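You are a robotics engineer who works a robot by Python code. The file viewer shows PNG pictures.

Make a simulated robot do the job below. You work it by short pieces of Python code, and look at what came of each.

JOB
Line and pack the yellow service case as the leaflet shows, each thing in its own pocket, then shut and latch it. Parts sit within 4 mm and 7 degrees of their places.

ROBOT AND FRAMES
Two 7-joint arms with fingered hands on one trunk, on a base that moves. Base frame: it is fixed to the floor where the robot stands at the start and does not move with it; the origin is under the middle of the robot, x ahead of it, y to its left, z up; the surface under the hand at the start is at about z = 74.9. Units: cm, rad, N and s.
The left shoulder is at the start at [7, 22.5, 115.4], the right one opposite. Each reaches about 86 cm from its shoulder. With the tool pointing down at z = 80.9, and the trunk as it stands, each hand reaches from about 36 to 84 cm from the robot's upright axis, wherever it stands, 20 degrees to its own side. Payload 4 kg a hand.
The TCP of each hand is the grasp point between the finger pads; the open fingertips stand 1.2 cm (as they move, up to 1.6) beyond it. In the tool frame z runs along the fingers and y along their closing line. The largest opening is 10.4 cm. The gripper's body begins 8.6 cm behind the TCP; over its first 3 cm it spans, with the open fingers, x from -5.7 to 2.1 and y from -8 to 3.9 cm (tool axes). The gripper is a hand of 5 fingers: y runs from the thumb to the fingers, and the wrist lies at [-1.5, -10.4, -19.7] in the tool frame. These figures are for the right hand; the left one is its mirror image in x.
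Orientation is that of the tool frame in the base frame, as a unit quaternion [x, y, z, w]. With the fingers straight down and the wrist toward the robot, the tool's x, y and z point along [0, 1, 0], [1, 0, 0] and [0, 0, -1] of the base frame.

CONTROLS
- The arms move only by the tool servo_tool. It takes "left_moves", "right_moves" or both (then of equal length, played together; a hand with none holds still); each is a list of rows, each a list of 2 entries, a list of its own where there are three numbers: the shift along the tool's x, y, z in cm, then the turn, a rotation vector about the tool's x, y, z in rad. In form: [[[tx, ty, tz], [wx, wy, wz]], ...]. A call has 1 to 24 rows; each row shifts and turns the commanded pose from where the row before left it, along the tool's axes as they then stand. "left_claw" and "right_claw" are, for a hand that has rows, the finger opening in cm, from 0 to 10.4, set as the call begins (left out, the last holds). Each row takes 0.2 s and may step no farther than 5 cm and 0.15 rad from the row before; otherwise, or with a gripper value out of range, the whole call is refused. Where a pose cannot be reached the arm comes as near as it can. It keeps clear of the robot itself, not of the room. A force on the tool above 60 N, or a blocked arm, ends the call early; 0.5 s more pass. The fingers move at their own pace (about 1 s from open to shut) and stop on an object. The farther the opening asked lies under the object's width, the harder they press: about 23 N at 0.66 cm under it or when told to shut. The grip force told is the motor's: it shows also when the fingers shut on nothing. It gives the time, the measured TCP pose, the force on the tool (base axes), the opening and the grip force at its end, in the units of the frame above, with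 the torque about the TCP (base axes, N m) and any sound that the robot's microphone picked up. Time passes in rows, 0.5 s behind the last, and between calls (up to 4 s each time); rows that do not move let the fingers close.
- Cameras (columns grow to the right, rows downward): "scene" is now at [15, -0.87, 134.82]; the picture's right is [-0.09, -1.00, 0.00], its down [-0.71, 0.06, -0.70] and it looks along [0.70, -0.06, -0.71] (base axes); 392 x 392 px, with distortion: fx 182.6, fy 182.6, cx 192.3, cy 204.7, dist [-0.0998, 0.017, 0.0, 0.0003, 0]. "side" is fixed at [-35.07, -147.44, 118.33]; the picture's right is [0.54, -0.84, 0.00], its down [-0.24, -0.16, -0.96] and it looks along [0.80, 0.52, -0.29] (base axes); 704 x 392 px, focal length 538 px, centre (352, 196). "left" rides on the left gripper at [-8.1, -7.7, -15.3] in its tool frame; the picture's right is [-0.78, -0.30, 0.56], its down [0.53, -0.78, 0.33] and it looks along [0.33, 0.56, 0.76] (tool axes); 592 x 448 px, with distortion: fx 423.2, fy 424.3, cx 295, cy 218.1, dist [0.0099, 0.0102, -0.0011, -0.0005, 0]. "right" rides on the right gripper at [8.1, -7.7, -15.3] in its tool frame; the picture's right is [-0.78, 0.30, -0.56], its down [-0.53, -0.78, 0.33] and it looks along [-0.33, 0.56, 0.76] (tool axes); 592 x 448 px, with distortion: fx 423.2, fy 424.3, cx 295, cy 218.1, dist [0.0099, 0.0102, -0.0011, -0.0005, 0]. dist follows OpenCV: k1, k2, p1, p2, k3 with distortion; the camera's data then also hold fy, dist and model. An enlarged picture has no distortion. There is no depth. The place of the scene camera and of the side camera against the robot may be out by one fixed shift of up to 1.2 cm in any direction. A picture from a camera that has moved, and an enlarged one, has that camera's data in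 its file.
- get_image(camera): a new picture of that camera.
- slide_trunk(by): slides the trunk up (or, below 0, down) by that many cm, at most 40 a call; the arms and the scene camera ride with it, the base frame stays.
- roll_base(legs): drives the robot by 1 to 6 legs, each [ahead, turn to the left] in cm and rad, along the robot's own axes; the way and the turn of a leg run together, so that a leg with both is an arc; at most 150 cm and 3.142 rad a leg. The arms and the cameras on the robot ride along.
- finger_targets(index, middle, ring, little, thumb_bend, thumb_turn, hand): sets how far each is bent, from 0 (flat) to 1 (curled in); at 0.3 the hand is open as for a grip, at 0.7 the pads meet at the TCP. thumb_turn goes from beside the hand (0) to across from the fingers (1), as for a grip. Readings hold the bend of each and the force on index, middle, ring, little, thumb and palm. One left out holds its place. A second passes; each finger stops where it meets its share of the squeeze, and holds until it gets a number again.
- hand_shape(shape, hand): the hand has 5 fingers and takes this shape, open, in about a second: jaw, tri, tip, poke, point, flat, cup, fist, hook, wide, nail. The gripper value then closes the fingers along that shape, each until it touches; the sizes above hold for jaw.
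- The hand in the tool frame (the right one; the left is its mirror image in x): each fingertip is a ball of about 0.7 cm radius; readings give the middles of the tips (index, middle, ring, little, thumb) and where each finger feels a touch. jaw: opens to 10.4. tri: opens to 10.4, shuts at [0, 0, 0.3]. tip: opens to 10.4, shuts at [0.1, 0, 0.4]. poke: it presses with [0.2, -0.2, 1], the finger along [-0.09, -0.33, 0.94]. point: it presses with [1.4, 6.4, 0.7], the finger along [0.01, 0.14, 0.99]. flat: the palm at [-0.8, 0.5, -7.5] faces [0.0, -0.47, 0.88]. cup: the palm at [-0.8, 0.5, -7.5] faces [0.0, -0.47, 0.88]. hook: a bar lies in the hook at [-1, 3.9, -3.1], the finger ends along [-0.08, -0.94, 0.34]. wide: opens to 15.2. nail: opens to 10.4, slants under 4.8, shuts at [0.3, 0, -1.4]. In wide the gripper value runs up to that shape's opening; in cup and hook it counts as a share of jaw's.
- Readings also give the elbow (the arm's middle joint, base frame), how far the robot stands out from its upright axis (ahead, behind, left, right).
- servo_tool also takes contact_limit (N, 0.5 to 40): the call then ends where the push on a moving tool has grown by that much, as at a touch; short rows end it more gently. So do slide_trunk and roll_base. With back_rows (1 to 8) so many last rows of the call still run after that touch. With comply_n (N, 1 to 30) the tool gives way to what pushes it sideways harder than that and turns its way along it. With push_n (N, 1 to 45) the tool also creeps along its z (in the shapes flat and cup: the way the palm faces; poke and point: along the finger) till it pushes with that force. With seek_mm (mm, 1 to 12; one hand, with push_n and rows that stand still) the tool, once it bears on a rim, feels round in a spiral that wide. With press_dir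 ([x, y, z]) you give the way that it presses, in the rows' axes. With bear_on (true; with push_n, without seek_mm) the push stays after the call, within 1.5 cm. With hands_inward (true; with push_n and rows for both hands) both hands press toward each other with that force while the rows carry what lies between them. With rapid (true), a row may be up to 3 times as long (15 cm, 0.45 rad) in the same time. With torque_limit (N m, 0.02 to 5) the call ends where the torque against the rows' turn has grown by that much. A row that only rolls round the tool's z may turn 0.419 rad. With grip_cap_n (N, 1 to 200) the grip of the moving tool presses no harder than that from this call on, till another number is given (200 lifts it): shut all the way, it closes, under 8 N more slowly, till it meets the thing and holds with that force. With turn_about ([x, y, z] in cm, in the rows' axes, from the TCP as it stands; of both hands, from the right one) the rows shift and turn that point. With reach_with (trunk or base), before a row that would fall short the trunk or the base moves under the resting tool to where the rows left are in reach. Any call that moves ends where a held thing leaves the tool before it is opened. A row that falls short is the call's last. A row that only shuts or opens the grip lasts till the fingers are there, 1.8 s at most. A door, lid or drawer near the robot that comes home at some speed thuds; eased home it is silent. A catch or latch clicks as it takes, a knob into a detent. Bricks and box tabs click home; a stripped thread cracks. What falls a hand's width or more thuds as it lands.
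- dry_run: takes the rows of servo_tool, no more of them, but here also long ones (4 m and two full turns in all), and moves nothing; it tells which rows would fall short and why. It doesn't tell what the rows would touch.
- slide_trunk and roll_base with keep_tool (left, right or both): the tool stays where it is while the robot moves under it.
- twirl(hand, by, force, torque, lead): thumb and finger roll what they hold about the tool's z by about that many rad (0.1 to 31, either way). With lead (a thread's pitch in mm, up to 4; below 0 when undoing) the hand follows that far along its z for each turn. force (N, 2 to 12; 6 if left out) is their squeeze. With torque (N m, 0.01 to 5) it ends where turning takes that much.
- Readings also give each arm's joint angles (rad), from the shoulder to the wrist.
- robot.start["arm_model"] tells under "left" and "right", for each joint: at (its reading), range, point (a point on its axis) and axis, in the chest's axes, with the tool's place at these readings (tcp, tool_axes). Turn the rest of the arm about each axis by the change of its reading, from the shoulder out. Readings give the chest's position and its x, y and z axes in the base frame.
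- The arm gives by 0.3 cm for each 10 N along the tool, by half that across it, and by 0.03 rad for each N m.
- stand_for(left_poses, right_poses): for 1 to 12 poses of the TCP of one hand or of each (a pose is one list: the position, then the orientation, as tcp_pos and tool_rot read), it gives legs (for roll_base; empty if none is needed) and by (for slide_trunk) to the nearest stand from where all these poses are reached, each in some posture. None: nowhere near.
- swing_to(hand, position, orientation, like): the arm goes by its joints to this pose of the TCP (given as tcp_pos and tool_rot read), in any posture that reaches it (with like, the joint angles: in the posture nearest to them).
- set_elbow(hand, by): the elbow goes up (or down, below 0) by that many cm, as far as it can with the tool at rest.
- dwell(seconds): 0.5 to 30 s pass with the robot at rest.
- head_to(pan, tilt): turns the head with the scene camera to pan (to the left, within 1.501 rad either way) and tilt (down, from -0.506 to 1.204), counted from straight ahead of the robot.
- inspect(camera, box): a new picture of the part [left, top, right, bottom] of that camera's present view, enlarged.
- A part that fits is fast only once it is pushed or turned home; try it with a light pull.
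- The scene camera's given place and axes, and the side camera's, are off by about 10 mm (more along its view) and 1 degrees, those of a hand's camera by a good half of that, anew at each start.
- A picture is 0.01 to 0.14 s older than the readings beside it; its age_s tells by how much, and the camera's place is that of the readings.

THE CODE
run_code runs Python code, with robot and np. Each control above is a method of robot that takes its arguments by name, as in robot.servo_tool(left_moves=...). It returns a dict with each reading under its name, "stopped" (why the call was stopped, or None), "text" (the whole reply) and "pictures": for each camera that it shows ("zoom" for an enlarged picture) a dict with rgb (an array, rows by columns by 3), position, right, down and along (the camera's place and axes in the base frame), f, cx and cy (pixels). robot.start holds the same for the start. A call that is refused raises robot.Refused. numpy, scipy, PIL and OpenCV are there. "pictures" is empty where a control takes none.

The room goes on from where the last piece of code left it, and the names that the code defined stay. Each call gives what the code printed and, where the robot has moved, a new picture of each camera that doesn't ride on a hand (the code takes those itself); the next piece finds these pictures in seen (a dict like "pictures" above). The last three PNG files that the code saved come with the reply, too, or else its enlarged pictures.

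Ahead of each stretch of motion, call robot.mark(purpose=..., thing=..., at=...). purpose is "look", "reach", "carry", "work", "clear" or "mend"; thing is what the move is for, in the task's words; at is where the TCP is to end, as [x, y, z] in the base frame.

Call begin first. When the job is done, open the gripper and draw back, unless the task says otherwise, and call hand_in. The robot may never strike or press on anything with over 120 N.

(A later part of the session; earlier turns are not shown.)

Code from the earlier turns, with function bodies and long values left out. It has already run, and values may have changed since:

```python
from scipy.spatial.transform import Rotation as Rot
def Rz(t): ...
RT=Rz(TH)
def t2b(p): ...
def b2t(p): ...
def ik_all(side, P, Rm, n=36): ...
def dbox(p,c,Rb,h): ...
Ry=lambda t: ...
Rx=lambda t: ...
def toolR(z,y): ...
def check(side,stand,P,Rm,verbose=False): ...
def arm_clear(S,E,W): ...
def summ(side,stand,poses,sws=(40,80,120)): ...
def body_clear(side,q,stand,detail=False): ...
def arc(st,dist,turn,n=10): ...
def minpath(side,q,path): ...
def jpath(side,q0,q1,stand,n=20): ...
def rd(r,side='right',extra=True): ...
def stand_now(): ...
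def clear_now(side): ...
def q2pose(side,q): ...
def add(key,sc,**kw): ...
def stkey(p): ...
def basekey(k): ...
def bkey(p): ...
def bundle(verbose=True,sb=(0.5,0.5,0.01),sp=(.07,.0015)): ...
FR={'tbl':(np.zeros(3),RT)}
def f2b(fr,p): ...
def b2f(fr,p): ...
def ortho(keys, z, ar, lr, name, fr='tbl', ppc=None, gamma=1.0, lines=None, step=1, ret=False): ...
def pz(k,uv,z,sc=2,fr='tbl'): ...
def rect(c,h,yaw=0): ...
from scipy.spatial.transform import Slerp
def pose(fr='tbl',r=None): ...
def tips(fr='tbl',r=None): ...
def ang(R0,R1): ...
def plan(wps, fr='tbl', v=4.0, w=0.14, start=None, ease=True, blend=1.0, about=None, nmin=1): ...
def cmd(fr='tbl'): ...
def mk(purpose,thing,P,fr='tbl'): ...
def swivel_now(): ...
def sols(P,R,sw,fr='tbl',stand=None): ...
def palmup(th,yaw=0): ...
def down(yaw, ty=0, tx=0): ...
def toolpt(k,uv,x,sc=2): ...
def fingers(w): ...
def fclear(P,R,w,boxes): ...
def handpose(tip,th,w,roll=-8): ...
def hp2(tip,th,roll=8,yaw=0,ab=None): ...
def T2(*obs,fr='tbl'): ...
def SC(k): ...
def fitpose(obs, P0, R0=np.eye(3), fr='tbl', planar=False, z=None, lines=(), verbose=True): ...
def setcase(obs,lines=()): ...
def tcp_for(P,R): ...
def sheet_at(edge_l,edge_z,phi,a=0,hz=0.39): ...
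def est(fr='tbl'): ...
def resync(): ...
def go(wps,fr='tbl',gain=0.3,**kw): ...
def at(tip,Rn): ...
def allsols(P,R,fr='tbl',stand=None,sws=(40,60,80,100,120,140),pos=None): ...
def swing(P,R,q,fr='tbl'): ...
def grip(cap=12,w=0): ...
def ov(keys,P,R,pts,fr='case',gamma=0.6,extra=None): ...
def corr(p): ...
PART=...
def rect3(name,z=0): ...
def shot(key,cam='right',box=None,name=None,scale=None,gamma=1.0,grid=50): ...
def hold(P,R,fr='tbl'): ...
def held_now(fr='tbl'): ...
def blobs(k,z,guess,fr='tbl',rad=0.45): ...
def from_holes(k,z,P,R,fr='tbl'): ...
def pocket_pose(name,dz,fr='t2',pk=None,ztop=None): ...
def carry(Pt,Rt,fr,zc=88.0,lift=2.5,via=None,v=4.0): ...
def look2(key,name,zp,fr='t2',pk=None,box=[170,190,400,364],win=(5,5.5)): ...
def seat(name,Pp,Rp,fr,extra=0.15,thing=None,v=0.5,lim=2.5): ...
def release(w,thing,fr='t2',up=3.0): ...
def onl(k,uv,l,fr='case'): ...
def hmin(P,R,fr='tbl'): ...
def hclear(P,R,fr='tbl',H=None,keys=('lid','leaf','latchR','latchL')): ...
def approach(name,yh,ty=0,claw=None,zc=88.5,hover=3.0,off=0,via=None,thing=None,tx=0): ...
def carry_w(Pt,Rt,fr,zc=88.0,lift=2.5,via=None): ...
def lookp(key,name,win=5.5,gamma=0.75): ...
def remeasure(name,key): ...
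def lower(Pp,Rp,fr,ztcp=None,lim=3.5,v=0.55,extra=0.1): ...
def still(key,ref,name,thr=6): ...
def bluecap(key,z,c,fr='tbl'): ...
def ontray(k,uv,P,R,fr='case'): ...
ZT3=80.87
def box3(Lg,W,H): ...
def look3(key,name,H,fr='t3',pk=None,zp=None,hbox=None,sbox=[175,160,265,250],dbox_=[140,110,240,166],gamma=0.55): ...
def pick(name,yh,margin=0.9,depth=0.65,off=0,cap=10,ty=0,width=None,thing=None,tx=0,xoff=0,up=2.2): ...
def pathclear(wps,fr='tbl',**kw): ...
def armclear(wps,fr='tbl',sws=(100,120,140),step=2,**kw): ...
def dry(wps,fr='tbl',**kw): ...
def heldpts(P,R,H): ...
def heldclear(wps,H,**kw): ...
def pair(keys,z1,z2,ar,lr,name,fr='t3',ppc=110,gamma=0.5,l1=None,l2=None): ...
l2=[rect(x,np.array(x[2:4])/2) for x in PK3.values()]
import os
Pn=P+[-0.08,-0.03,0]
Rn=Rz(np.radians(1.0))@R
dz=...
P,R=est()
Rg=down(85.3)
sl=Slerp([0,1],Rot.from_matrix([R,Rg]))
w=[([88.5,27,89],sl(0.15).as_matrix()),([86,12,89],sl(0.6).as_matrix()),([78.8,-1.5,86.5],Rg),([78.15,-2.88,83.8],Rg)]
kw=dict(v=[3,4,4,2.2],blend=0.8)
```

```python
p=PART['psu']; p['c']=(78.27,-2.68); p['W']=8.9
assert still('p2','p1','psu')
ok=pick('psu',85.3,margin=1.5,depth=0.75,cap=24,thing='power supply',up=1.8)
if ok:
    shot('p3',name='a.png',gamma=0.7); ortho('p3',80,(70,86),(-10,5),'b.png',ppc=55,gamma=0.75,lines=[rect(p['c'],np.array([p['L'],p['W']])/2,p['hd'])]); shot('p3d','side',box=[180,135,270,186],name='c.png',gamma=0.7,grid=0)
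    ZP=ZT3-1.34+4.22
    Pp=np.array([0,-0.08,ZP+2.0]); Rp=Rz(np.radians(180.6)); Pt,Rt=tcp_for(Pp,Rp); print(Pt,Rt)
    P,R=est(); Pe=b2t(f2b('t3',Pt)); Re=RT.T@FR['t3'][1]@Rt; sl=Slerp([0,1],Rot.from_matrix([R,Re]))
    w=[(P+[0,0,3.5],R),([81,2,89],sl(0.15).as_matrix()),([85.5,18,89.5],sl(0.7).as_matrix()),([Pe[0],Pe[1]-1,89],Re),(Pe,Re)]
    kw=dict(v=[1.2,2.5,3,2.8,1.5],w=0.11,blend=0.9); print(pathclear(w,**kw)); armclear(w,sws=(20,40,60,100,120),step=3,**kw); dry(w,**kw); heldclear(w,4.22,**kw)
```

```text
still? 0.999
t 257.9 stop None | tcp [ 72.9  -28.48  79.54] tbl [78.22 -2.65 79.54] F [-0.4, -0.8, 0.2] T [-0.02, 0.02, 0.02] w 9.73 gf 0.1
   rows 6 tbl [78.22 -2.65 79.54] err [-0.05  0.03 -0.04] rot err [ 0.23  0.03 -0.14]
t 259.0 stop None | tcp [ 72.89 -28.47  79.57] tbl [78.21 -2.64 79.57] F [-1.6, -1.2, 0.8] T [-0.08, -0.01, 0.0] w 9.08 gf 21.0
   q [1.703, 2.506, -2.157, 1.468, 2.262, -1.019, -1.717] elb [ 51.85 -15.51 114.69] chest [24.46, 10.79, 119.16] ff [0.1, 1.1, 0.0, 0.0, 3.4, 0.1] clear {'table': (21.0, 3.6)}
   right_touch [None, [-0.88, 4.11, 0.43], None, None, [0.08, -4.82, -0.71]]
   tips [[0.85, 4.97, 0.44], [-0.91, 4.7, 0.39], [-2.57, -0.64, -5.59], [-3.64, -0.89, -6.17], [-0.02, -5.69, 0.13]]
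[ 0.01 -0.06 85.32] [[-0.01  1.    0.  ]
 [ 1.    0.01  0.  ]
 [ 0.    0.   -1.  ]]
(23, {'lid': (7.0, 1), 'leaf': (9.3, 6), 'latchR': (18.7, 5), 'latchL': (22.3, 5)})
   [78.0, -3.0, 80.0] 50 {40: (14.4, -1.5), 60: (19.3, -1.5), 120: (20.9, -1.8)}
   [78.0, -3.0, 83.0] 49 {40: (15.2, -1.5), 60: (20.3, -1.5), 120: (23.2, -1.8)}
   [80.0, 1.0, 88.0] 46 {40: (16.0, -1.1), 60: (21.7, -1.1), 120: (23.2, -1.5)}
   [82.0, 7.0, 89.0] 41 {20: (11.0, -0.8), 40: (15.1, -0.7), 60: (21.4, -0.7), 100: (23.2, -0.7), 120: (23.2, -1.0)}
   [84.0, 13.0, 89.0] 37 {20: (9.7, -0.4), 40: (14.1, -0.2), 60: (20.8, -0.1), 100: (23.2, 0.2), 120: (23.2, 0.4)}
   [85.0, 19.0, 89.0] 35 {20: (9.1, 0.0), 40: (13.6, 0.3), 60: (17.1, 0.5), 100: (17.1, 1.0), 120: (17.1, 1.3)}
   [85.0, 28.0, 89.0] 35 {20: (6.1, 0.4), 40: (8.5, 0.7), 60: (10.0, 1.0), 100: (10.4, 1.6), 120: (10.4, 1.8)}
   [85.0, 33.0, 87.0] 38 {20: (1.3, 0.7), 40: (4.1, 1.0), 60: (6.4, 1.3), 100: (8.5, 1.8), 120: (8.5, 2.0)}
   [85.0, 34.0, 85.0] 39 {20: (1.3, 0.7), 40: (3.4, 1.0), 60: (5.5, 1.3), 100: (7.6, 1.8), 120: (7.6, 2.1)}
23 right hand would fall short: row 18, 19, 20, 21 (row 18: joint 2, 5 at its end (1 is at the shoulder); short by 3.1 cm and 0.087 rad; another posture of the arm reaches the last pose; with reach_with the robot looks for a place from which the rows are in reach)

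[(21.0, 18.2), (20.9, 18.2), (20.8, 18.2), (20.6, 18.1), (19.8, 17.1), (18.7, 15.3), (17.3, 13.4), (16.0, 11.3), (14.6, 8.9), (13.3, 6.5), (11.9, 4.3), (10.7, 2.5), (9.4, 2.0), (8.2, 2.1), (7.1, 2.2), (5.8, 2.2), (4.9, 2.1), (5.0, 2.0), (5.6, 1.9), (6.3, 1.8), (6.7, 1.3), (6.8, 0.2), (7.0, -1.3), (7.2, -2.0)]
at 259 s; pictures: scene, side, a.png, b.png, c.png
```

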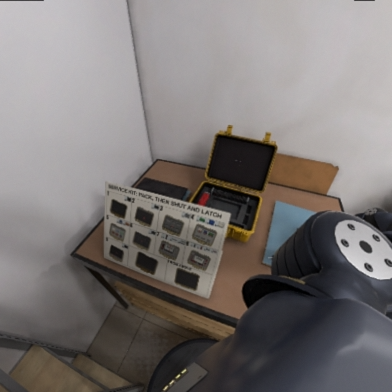

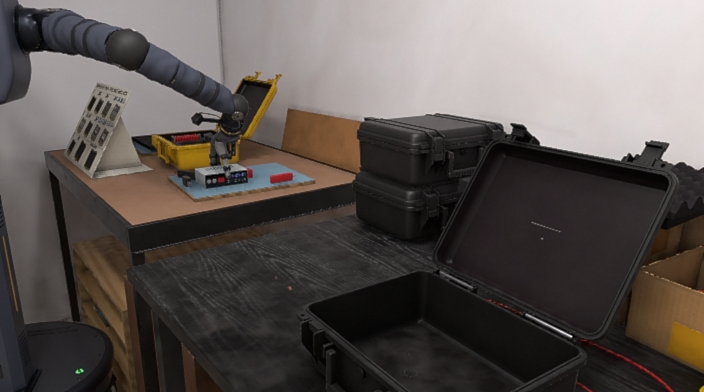

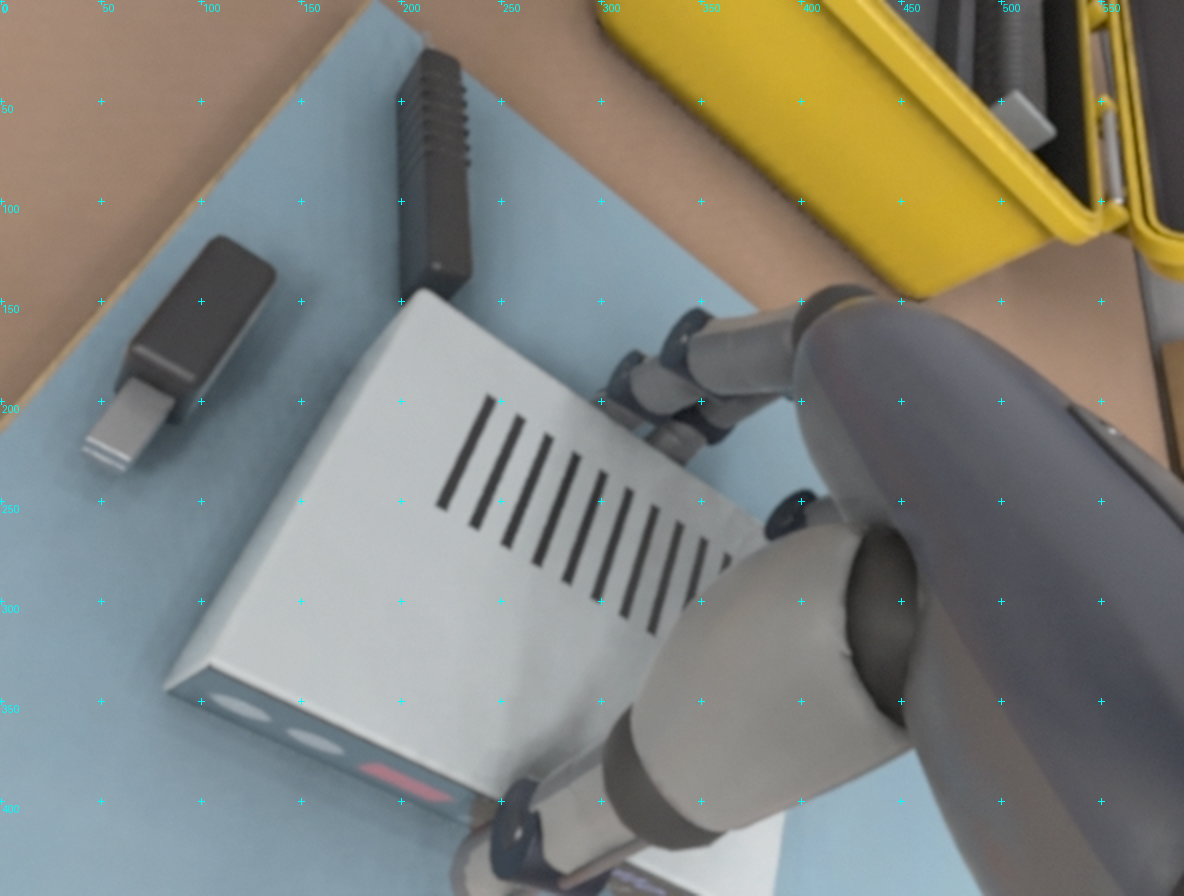

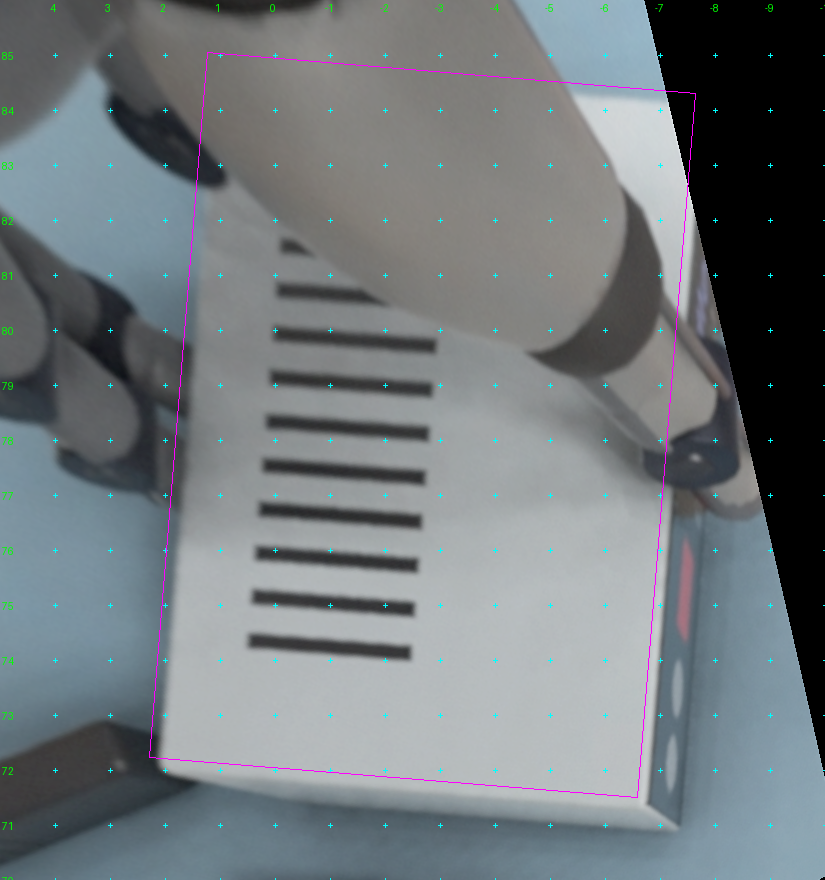

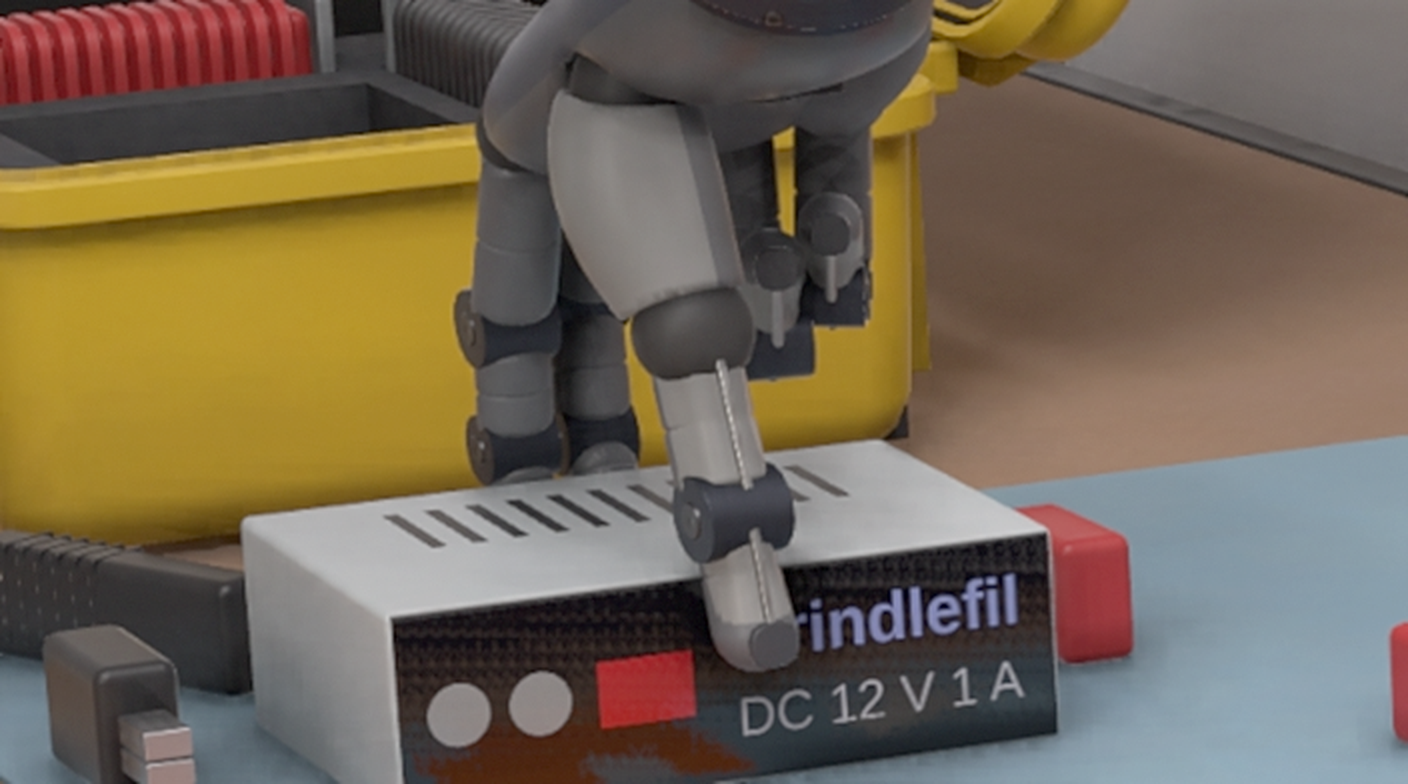

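```python
r=rd(robot.dwell(seconds=0.5)); print(r['right_fingertips'],r.get('right_finger bends'), [k for k in r if 'right' in k])
```

```text
t 259.5 stop None | tcp [ 72.88 -28.65  79.71] tbl [78.26 -2.82 79.71] F [-0.3, -3.5, 1.5] T [0.08, 0.0, 0.0] w 8.93 gf 22.7
   q [1.703, 2.508, -2.155, 1.466, 2.264, -1.021, -1.719] elb [ 51.81 -15.8  115.  ] chest [24.42, 10.76, 119.16] ff [11.1, 10.7, 0.1, 0.1, 24.8, 0.1] clear {'table': (21.0, 3.6)}
   right_touch [[0.85, 4.43, 0.3], [-0.8, 4.37, 0.47], None, None, [0.14, -4.62, -0.75]]
[[0.82, 4.85, 0.4], [-0.91, 4.7, 0.39], [-2.55, -0.73, -6.06], [-3.58, -0.78, -6.67], [-0.07, -5.22, 0.37]] None ['right_tcp_pos', 'right_tool_rot', 'right_contact_force', 'right_mean force', 'right_ft_torque', 'right_gripper_width', 'right_finger_force', 'right_shape', 'right_bend', 'right_finger forces', 'right_fingertips', 'right_touch', 'right_joint angles', 'right_elbow']
at 259 s; pictures: scene, side
```

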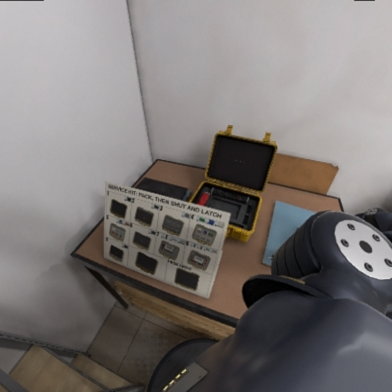

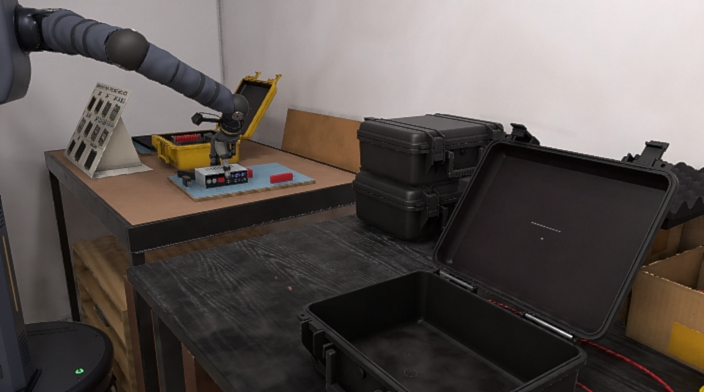

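```python
resync(); shot('p4'); ortho('p4',80.15,(70,86),(-10,5),'b.png',ppc=55,gamma=0.75,lines=[rect(p['c'],np.array([p['L'],p['W']])/2,p['hd'])])
print([T2(('p3',a),('p3d',b)) for a,b in [((210,664),(391,616)),((165,690),(399,800)),((423,287),(243,519))]])
P,R=est(); sl=Slerp([0,1],Rot.from_matrix([R,Re]))
good=[]
for am in (85.5,88):
  for f1,f2 in ((0.15,0.7),(0.05,0.4),(0.0,0.25),(0.3,0.9),(0.5,1.0)):
    w=[(P+[0,0,3.5],R),([am-3,2,89],sl(f1).as_matrix()),([am,18,89.5],sl(f2).as_matrix()),([Pe[0]+0.5,Pe[1]-1,89],Re),(Pe,Re)]
    kw=dict(v=[1.3,2.8,3.2,3,1.6],w=0.13,blend=0.9); print(am,f1,f2,end=' ')
    if dry(w,**kw): good.append((am,f1,f2))
print(good)
```

```text
[(array([71.42, -6.75, 79.94]), [0.03, 0.03]), (array([71.31, -6.81, 76.49]), [0.01, 0.01]), (array([72.06,  2.08, 79.99]), [0.06, 0.06])]
85.5 0.15 0.7 21 right hand would fall short: row 16, 17, 18, 19 (row 16: joint 2, 5 at its end (1 is at the shoulder); short by 2.2 cm and 0.07 rad; another posture of the arm reaches the last pose; with reach_with the robot looks for a place from which the rows are in reach)

85.5 0.05 0.4 22 every row is in reach

85.5 0.0 0.25 24 every row is in reach

85.5 0.3 0.9 22 right hand would fall short: row 16, 17, 18, 19, 20 (row 16: joint 2, 5 at its end (1 is at the shoulder); short by 3.2 cm and 0.035 rad; another posture of the arm reaches the last pose; with reach_with the robot looks for a place from which the rows are in reach)

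85.5 0.5 1.0 23 right hand would fall short: row 16, 17, 18, 19, 20, 21 (row 16: joint 2, 5 at its end (1 is at the shoulder); short by 2.5 cm and 0.035 rad; another posture of the arm reaches the last pose; with reach_with the robot looks for a place from which the rows are in reach)

88 0.15 0.7 22 right hand would fall short: row 17, 18, 19, 20 (row 17: joint 2, 5 at its end (1 is at the shoulder); short by 2.0 cm and 0.07 rad; another posture of the arm reaches the last pose; with reach_with the robot looks for a place from which the rows are in reach)

88 0.05 0.4 22 every row is in reach

88 0.0 0.25 24 every row is in reach

88 0.3 0.9 22 right hand would fall short: row 16, 17, 18, 19, 20 (row 16: joint 2, 5 at its end (1 is at the shoulder); short by 2.2 cm and 0.035 rad; another posture of the arm reaches the last pose; with reach_with the robot looks for a place from which the rows are in reach)

88 0.5 1.0 23 right hand would fall short: row 16, 17, 18, 19, 20, 21 (row 16: joint 2, 5 at its end (1 is at the shoulder); short by 1.7 cm and 0.017 rad; another posture of the arm reaches the last pose; with reach_with the robot looks for a place from which the rows are in reach)

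[(85.5, 0.05, 0.4), (85.5, 0.0, 0.25), (88, 0.05, 0.4), (88, 0.0, 0.25)]
at 259 s; pictures: scene, side, b.png
```

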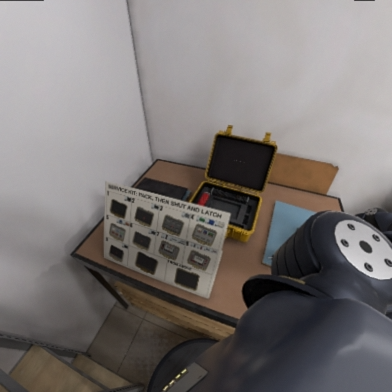

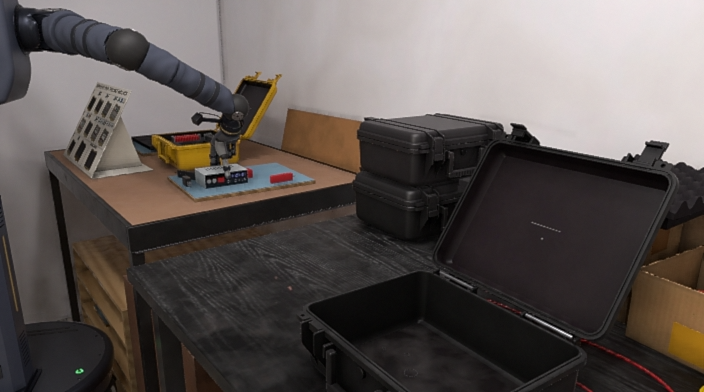

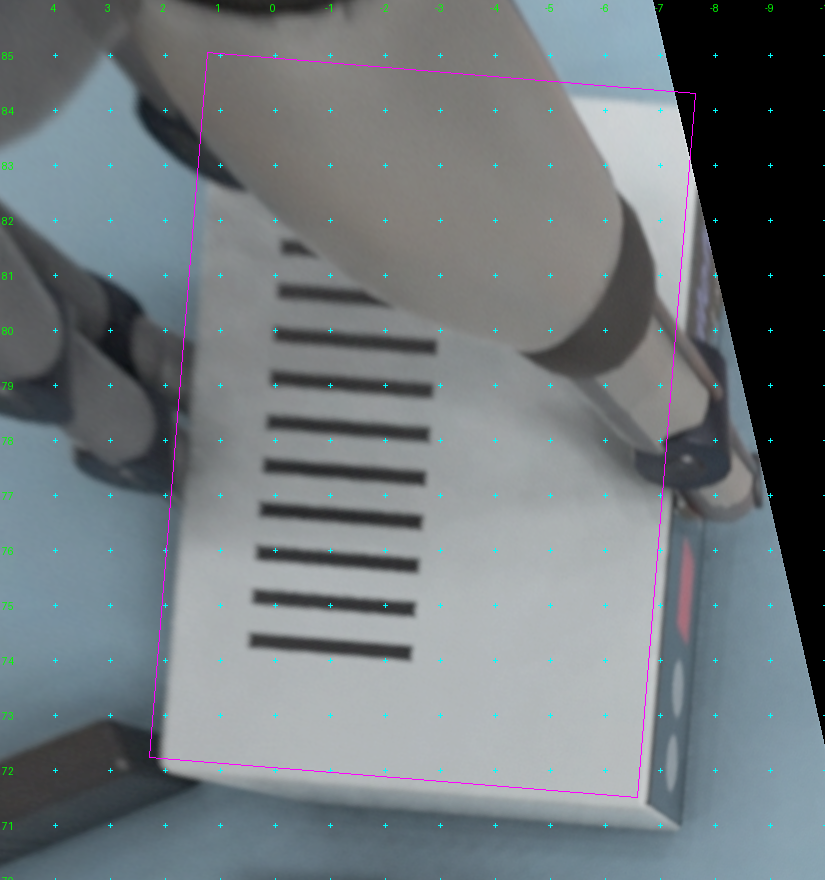

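```python
P,R=est(); hold(np.array([78.13,-2.85,80.12]),Rz(np.radians(-4.7-90)))
Pp=np.array([0,-0.08,ZP+2.1]); Pt,Rt=tcp_for(Pp,Rp); Pe=b2t(f2b('t3',Pt)); Re=RT.T@FR['t3'][1]@Rt; sl=Slerp([0,1],Rot.from_matrix([R,Re]))
w=[(P+[0,0,3.5],R),([82.5,2,89],sl(0.05).as_matrix()),([85.5,18,89.5],sl(0.4).as_matrix()),([Pe[0]+0.5,Pe[1]-1,89],Re),(Pe,Re)]
kw=dict(v=[1.2,2.6,3.0,3,1.5],w=0.13,blend=0.9); hc=heldclear(w,4.22,**kw)
if dry(w,**kw):
    mk('carry','power supply',Pt-[0,0,2.1],'t3'); r=go(w,**kw); print(swivel_now(),r['right_fingertips']); look3('p5','psu',4.22)
```

```text
[(21.2, 18.4), (21.1, 18.4), (21.0, 18.4), (20.8, 18.3), (19.9, 17.5), (18.4, 16.0), (16.6, 14.4), (14.7, 12.3), (12.6, 9.4), (10.4, 6.2), (8.3, 3.2), (6.2, 2.1), (4.5, 2.1), (3.5, 2.1), (3.3, 2.1), (3.6, 2.0), (3.9, 2.0), (4.4, 1.9), (5.0, 1.8), (5.7, 1.8), (6.3, 1.3), (6.6, 0.2), (6.9, -1.2), (7.2, -1.9)]
23 every row is in reach

t 265.7 stop None | tcp [91.49  3.48 85.16] tbl [85.14 33.67 85.16] F [-0.2, -0.4, -4.4] T [-0.02, 0.0, 0.02] w 8.94 gf 22.9
   q [1.216, 1.55, -1.677, 1.974, 0.7, -1.311, 1.908] elb [ 73.83   5.02 117.91] chest [24.35, 10.8, 118.95] ff [11.6, 10.8, 0.0, 0.0, 22.1, 0.0] clear {'leaf': (7.2, 9.7), 'lid': (26.9, 7.3), 'table': (26.5, 9.1), 'case': (18.0, 0.6)}
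   right_touch [[0.78, 4.4, 0.25], [-0.85, 4.43, 0.39], None, None, [0.15, -4.62, -0.58]]
   rows 23 tbl [85.14 33.67 85.16] err [-0.19 -0.01 -0.28] rot err [-0.4   0.18  0.13]
(105.89858480521839, 38.643891056966595) [[0.79, 4.73, 0.4], [-0.91, 4.7, 0.39], [-2.48, -0.55, -6.48], [-3.66, -0.54, -7.06], [0.01, -5.14, 0.37]]
held [-0.   -0.08 85.85] [  -0.     0.  -179.4]
at 266 s; pictures: scene, side, a.png, b.png, c.png
```

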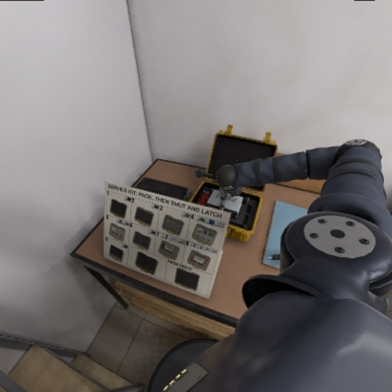

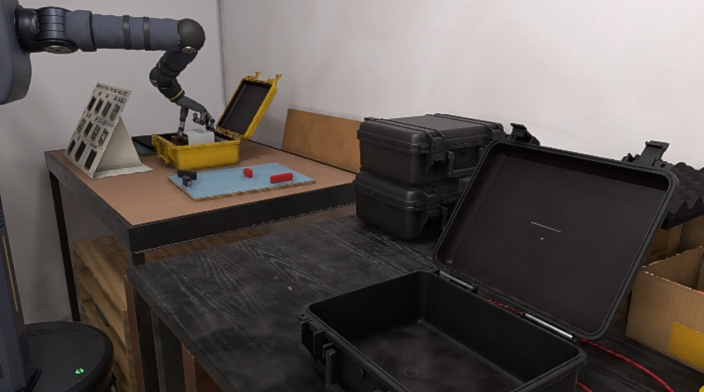

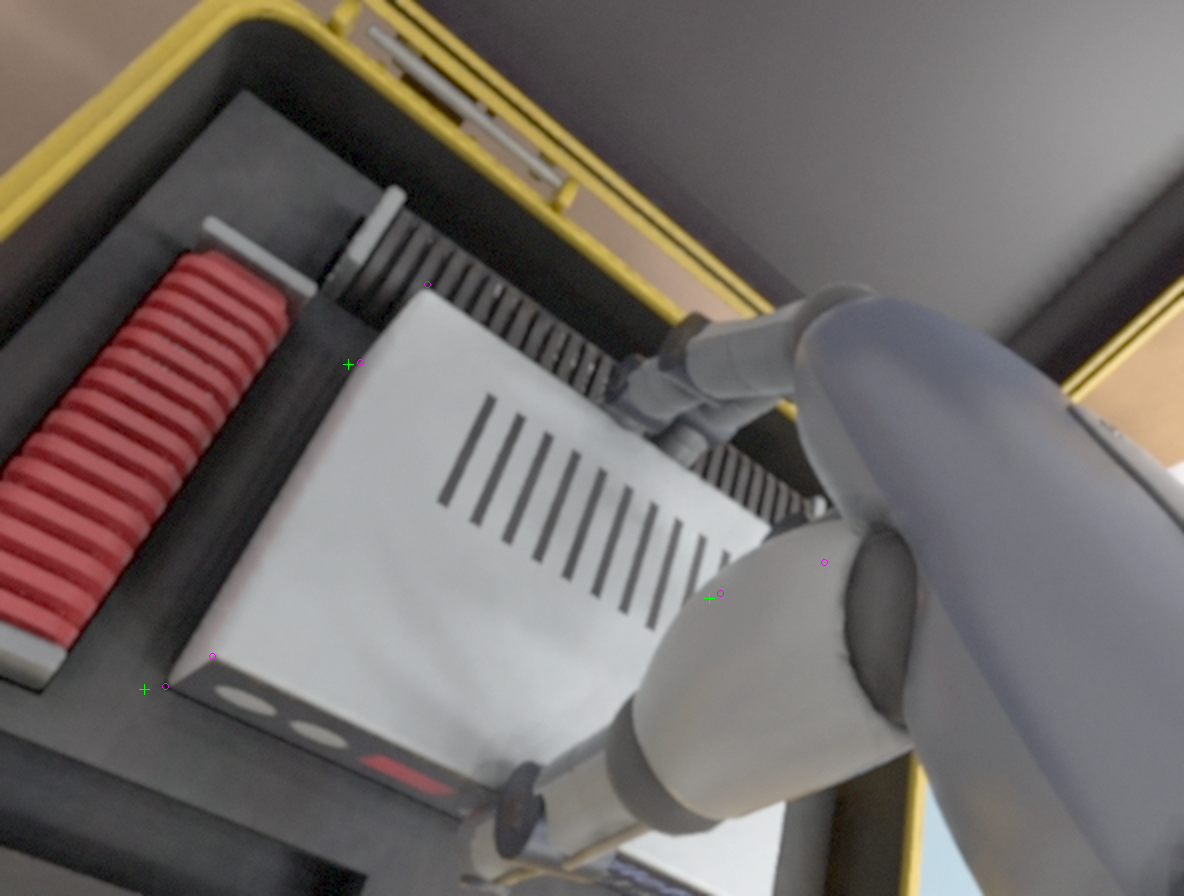

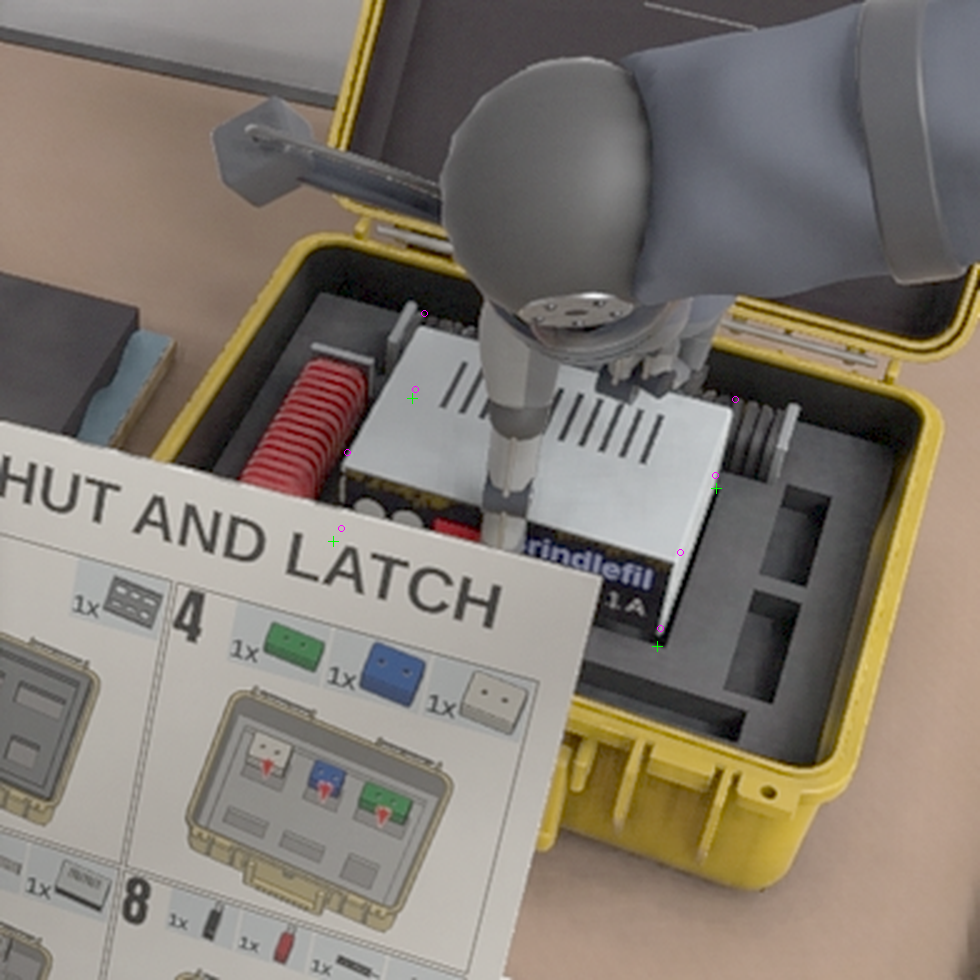

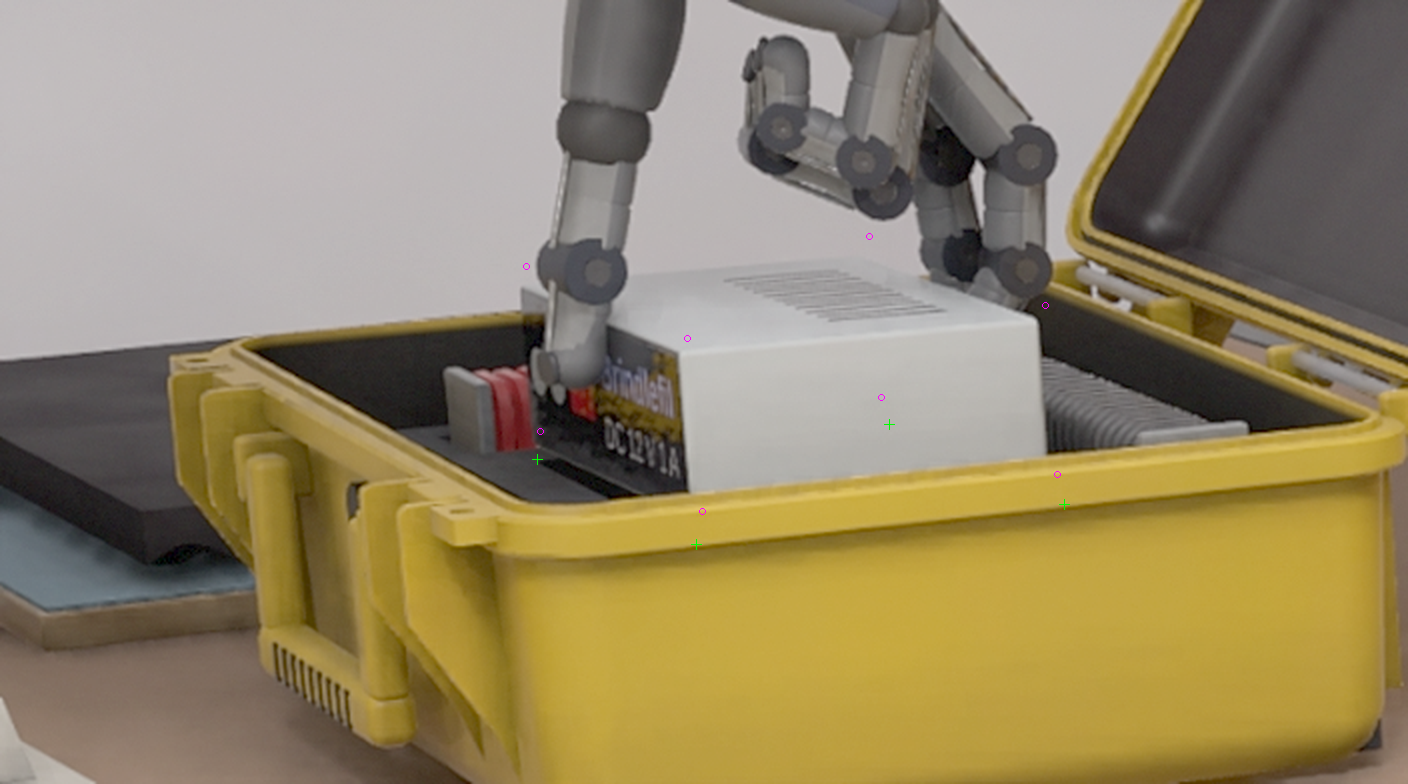

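```python
W,Lg,H=8.85,12.8,4.2
c=lambda sa,sl_,z:(sa*W/2,sl_*Lg/2,-z*H)
obs=[('p5s',(422,323),c(1,1,0)),('p5s',(733,405),c(1,-1,0)),('p5s',(343,469),c(-1,1,0)),('p5s',(677,562),c(-1,-1,0)),('p5s',(660,636),c(-1,-1,1)),
('p5d',(520,288),c(-1,1,0)),('p5d',(679,351),c(-1,-1,0)),('p5d',(1039,319),c(1,-1,0)),('p5d',(536,447),c(-1,1,1)),('p5d',(862,257),c(1,1,0))]
Pq,Rq=fitpose(obs,np.array([0,0,85.4]),fr='t3')
resync(); shot('p6'); shot('p7',box=[40,280,180,386]); print(est('t3')[0])
obs2=[('p6',(426,287),c(1,1,0)),('p6',(212,657),c(-1,1,0)),('p6',(168,686),c(-1,1,1))]
for k,uv,m in obs2: print(pz(k,uv,(Pq+Rq@m)[2],2,'t3'),Pq+Rq@m)
pair('p7',Pq[2]-H,ZT3,(-7.5,-2),(3.5,9),'a.png',l1=[rect(Pq,np.array([W,Lg])/2)],l2=l2,gamma=0.45)
shot('p7s','scene',box=[222,200,252,230]); pair('p7s',Pq[2]-H,ZT3,(-7.5,-2),(-10,-4.5),'b.png',l1=[rect(Pq,np.array([W,Lg])/2)],l2=l2,gamma=0.45); os.remove('t1.png'); os.remove('t2.png')
```

```text
fit [-0.21 -0.08 85.47] rot [-0.84  0.03  0.67] res [-0.16  1.4  -0.44  1.37  1.05 -1.65 -0.07 -0.45 -0.41  0.23  0.35 -0.86  1.12  0.14 -1.15 -0.66 -0.05  1.47 -0.21 -0.5 ]
[-0.14 -0.23 85.16]
[ 4.22  6.37 85.37] [ 4.14  6.37 85.37]
[-4.7   6.25 85.38] [-4.71  6.27 85.38]
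[-4.67  6.2  81.18] [-4.71  6.21 81.18]
at 266 s; pictures: a.png, b.png
```

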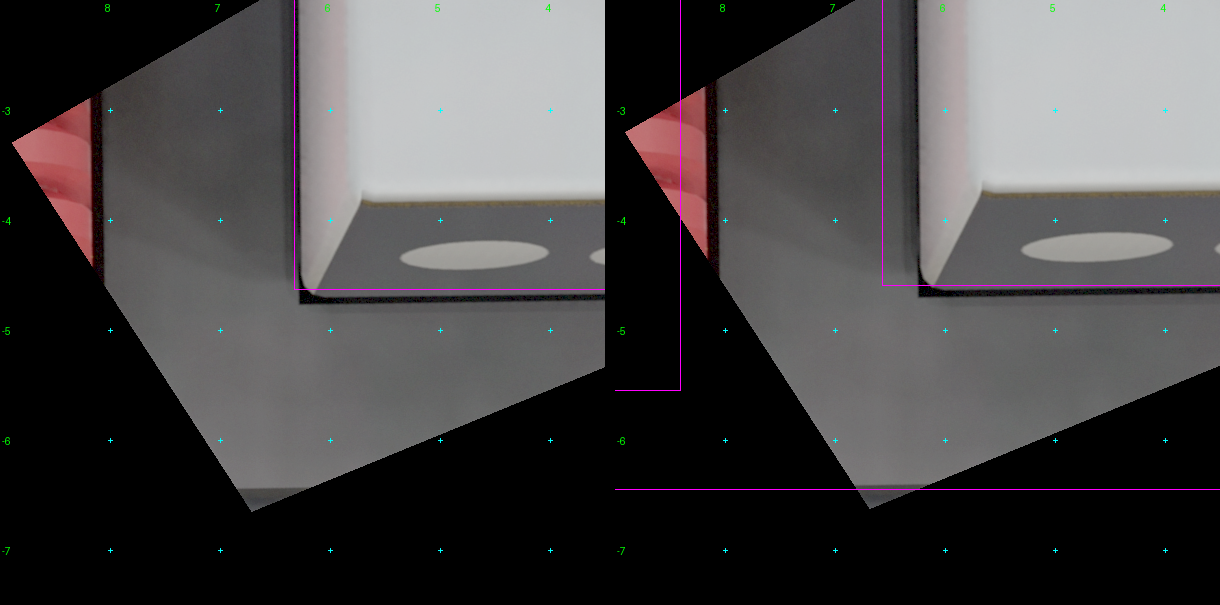

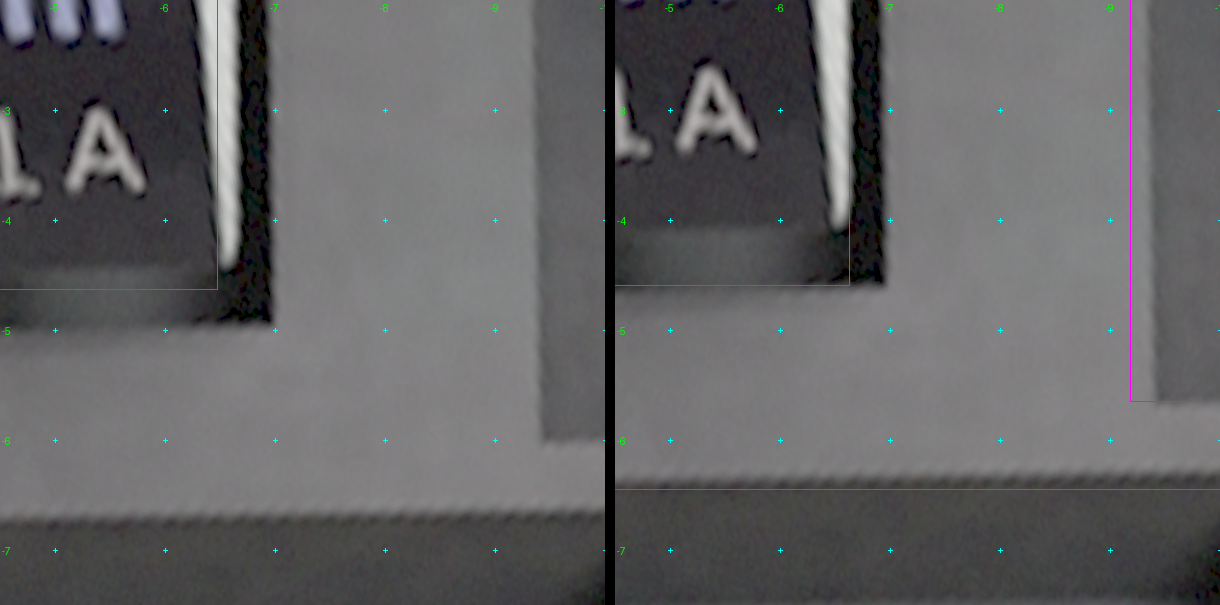

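```python
hold(Pq,Rq,'t3'); B=Pq+Rq@[0,0,-H]; Rn=Rz(np.radians(0.5)); Bn=B+[0.16,-0.165,0]
A=tcp_for(Bn+[0,0,H+0.05],Rn); C=tcp_for(Bn+[0,0,H-1.95],Rn); z0=est('t3')[0][2]
r=go([A,C],fr='t3',v=[0.15,0.45],w=0.01,contact_limit=3,blend=0.15); print('went down',z0-est('t3')[0][2])
shot('p8',box=[40,280,180,386]); ortho('p8',ZT3,(-7.5,-2),(3.5,9),'a.png','t3',ppc=110,gamma=0.45); shot('p8s','scene',box=[195,180,255,240],name='b.png',gamma=0.55,grid=0); shot('p8d','side',box=[170,115,235,152],name='c.png',gamma=0.5,grid=0)
```

```text
t 268.1 stop stopped in row 8 (right hand): the force on the tool changed by as much as was asked; the commanded pose now lies on the row's line, as far along as the tool got | tcp [91.72  3.49 83.27] tbl [85.35 33.76 83.27] F [-0.2, 0.2, -3.1] T [-0.05, -0.11, 0.01] w 8.88 gf 23.4
   q [1.176, 1.532, -1.698, 1.944, 0.66, -1.255, 1.957] elb [ 74.3    5.16 117.58] chest [24.31, 10.81, 118.95] ff [11.1, 11.9, 0.0, 0.1, 22.1, 0.0] clear {'leaf': (6.8, 10.2), 'lid': (25.7, 6.2), 'table': (24.5, 7.1), 'case': (16.0, -1.4)}
   right_touch [[0.76, 4.35, 0.3], [-0.87, 4.45, 0.36], None, None, [0.04, -4.61, -0.63]]
   rows 8 t3 [ 0.07 -0.13 83.27] err [0.05 0.32 0.06] rot err [ 0.05 -0.28  0.27]
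went down 1.8900000000000006
at 268 s; pictures: scene, side, a.png, b.png, c.png
```

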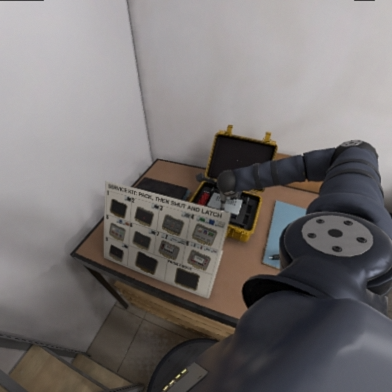

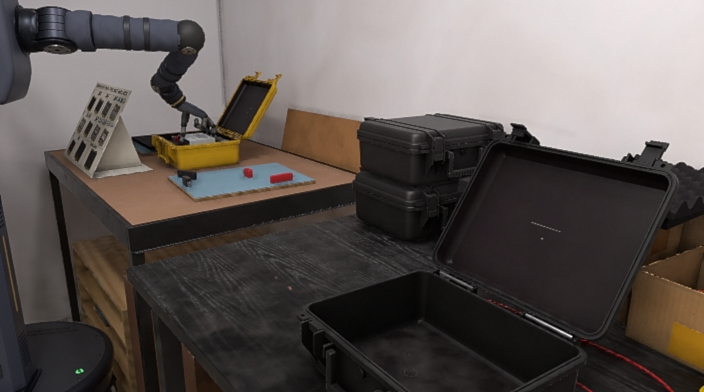

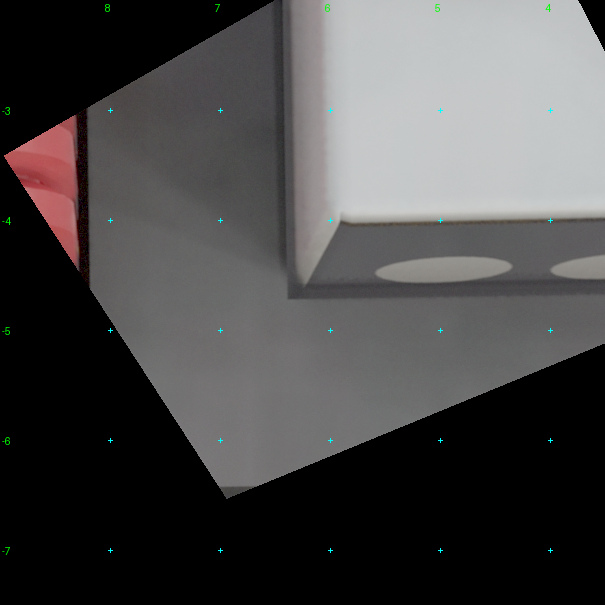

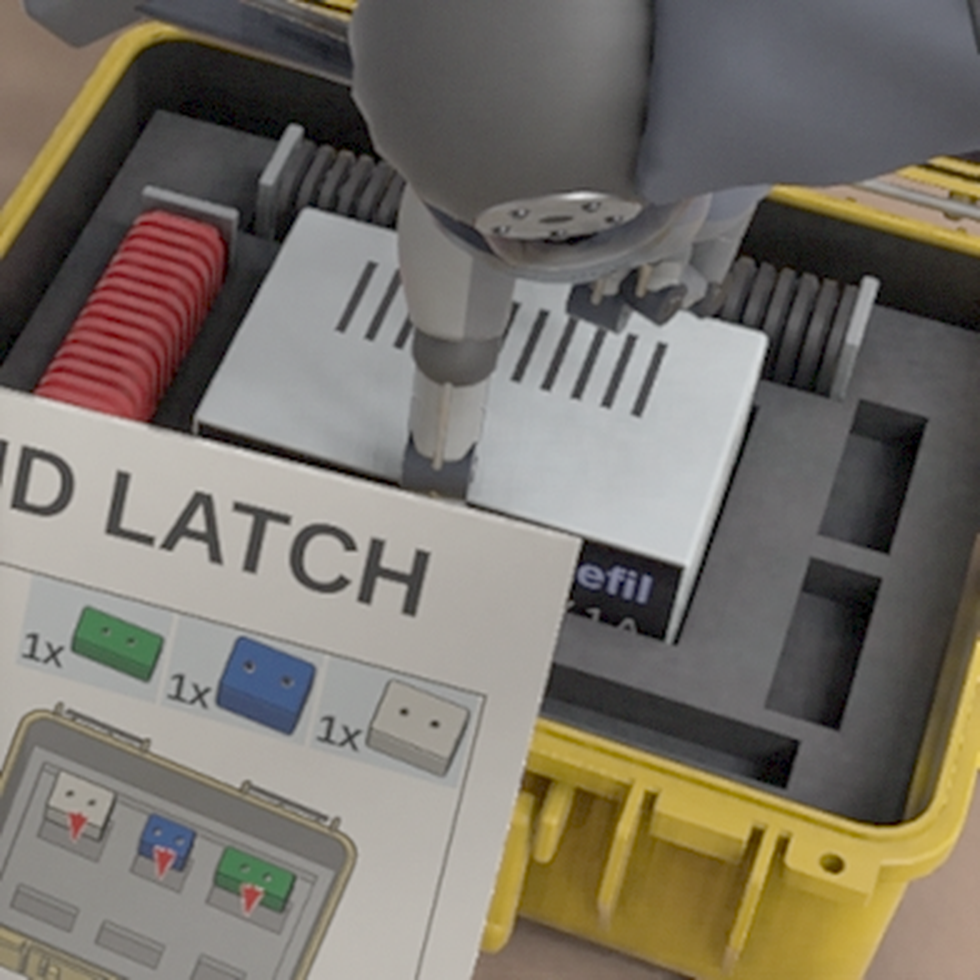

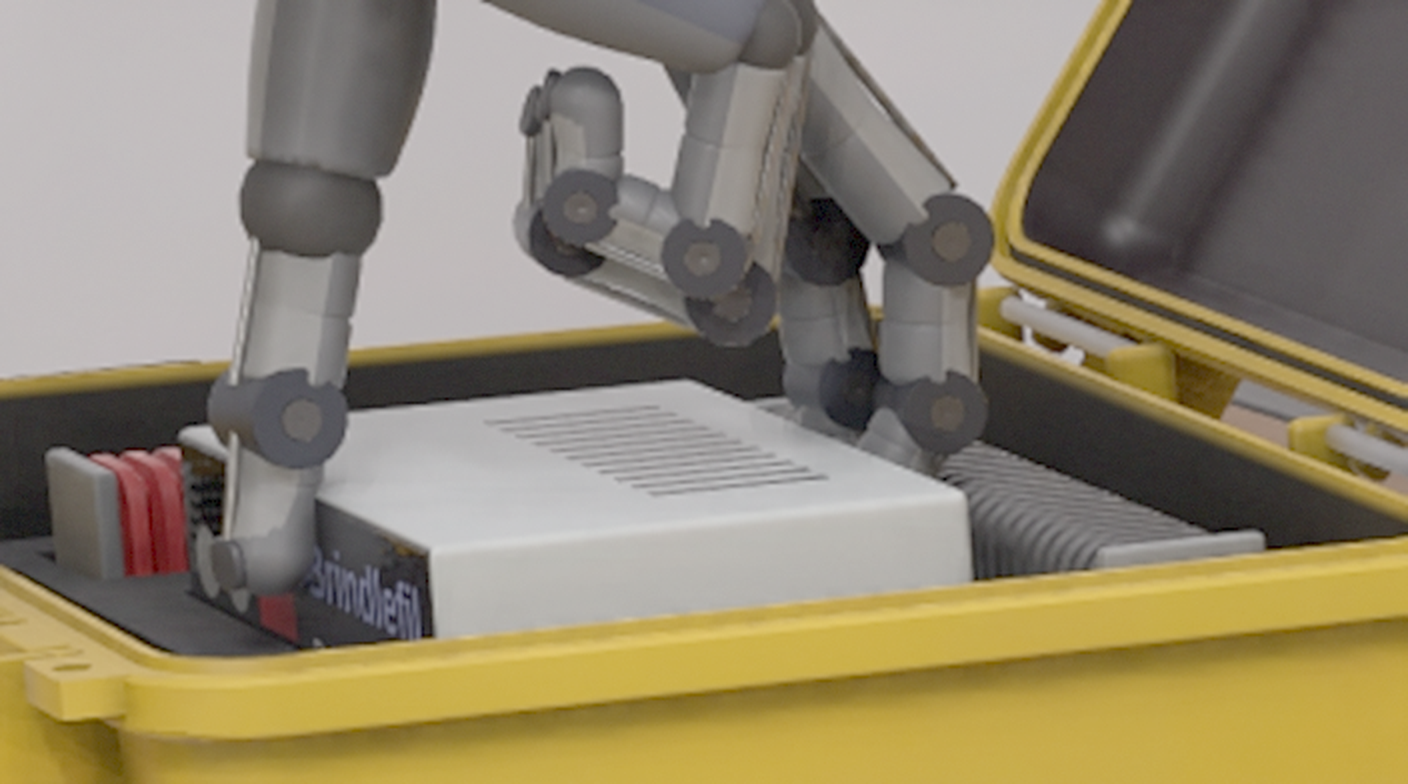

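```python
P,R=est('t3'); mk('clear','power supply',P+[0,0,4],'t3')
go([(P+[-0.1,0,1.2],R),(P+[-0.1,0,4.0],R)],fr='t3',claw=9.75,pre=2,v=[0.7,1.5])
shot('p9',name='a.png',gamma=0.6); shot('m2','scene',box=[255,195,325,275],name='b.png',gamma=0.7); shot('m2d','side',box=[165,150,305,205],name='c.png')
```

```text
t 274.0 stop None | tcp [91.48  3.48 87.18] tbl [85.13 33.67 87.18] F [0.9, 0.4, -0.1] T [-0.02, -0.01, 0.01] w 9.8 gf 0.1
   q [1.223, 1.587, -1.627, 2.004, 0.728, -1.328, 1.871] elb [ 73.68   3.62 118.23] chest [24.3, 10.8, 118.95] ff [0.0, 0.0, 0.0, 0.0, 0.0, 0.0] clear {'leaf': (8.1, 9.7), 'lid': (28.0, 8.3), 'case': (20.0, 2.6)}
   rows 7 t3 [-0.15 -0.23 87.18] err [-0.12 -0.1  -0.09] rot err [0.03 0.25 0.06]
at 274 s; pictures: scene, side, a.png, b.png, c.png
```

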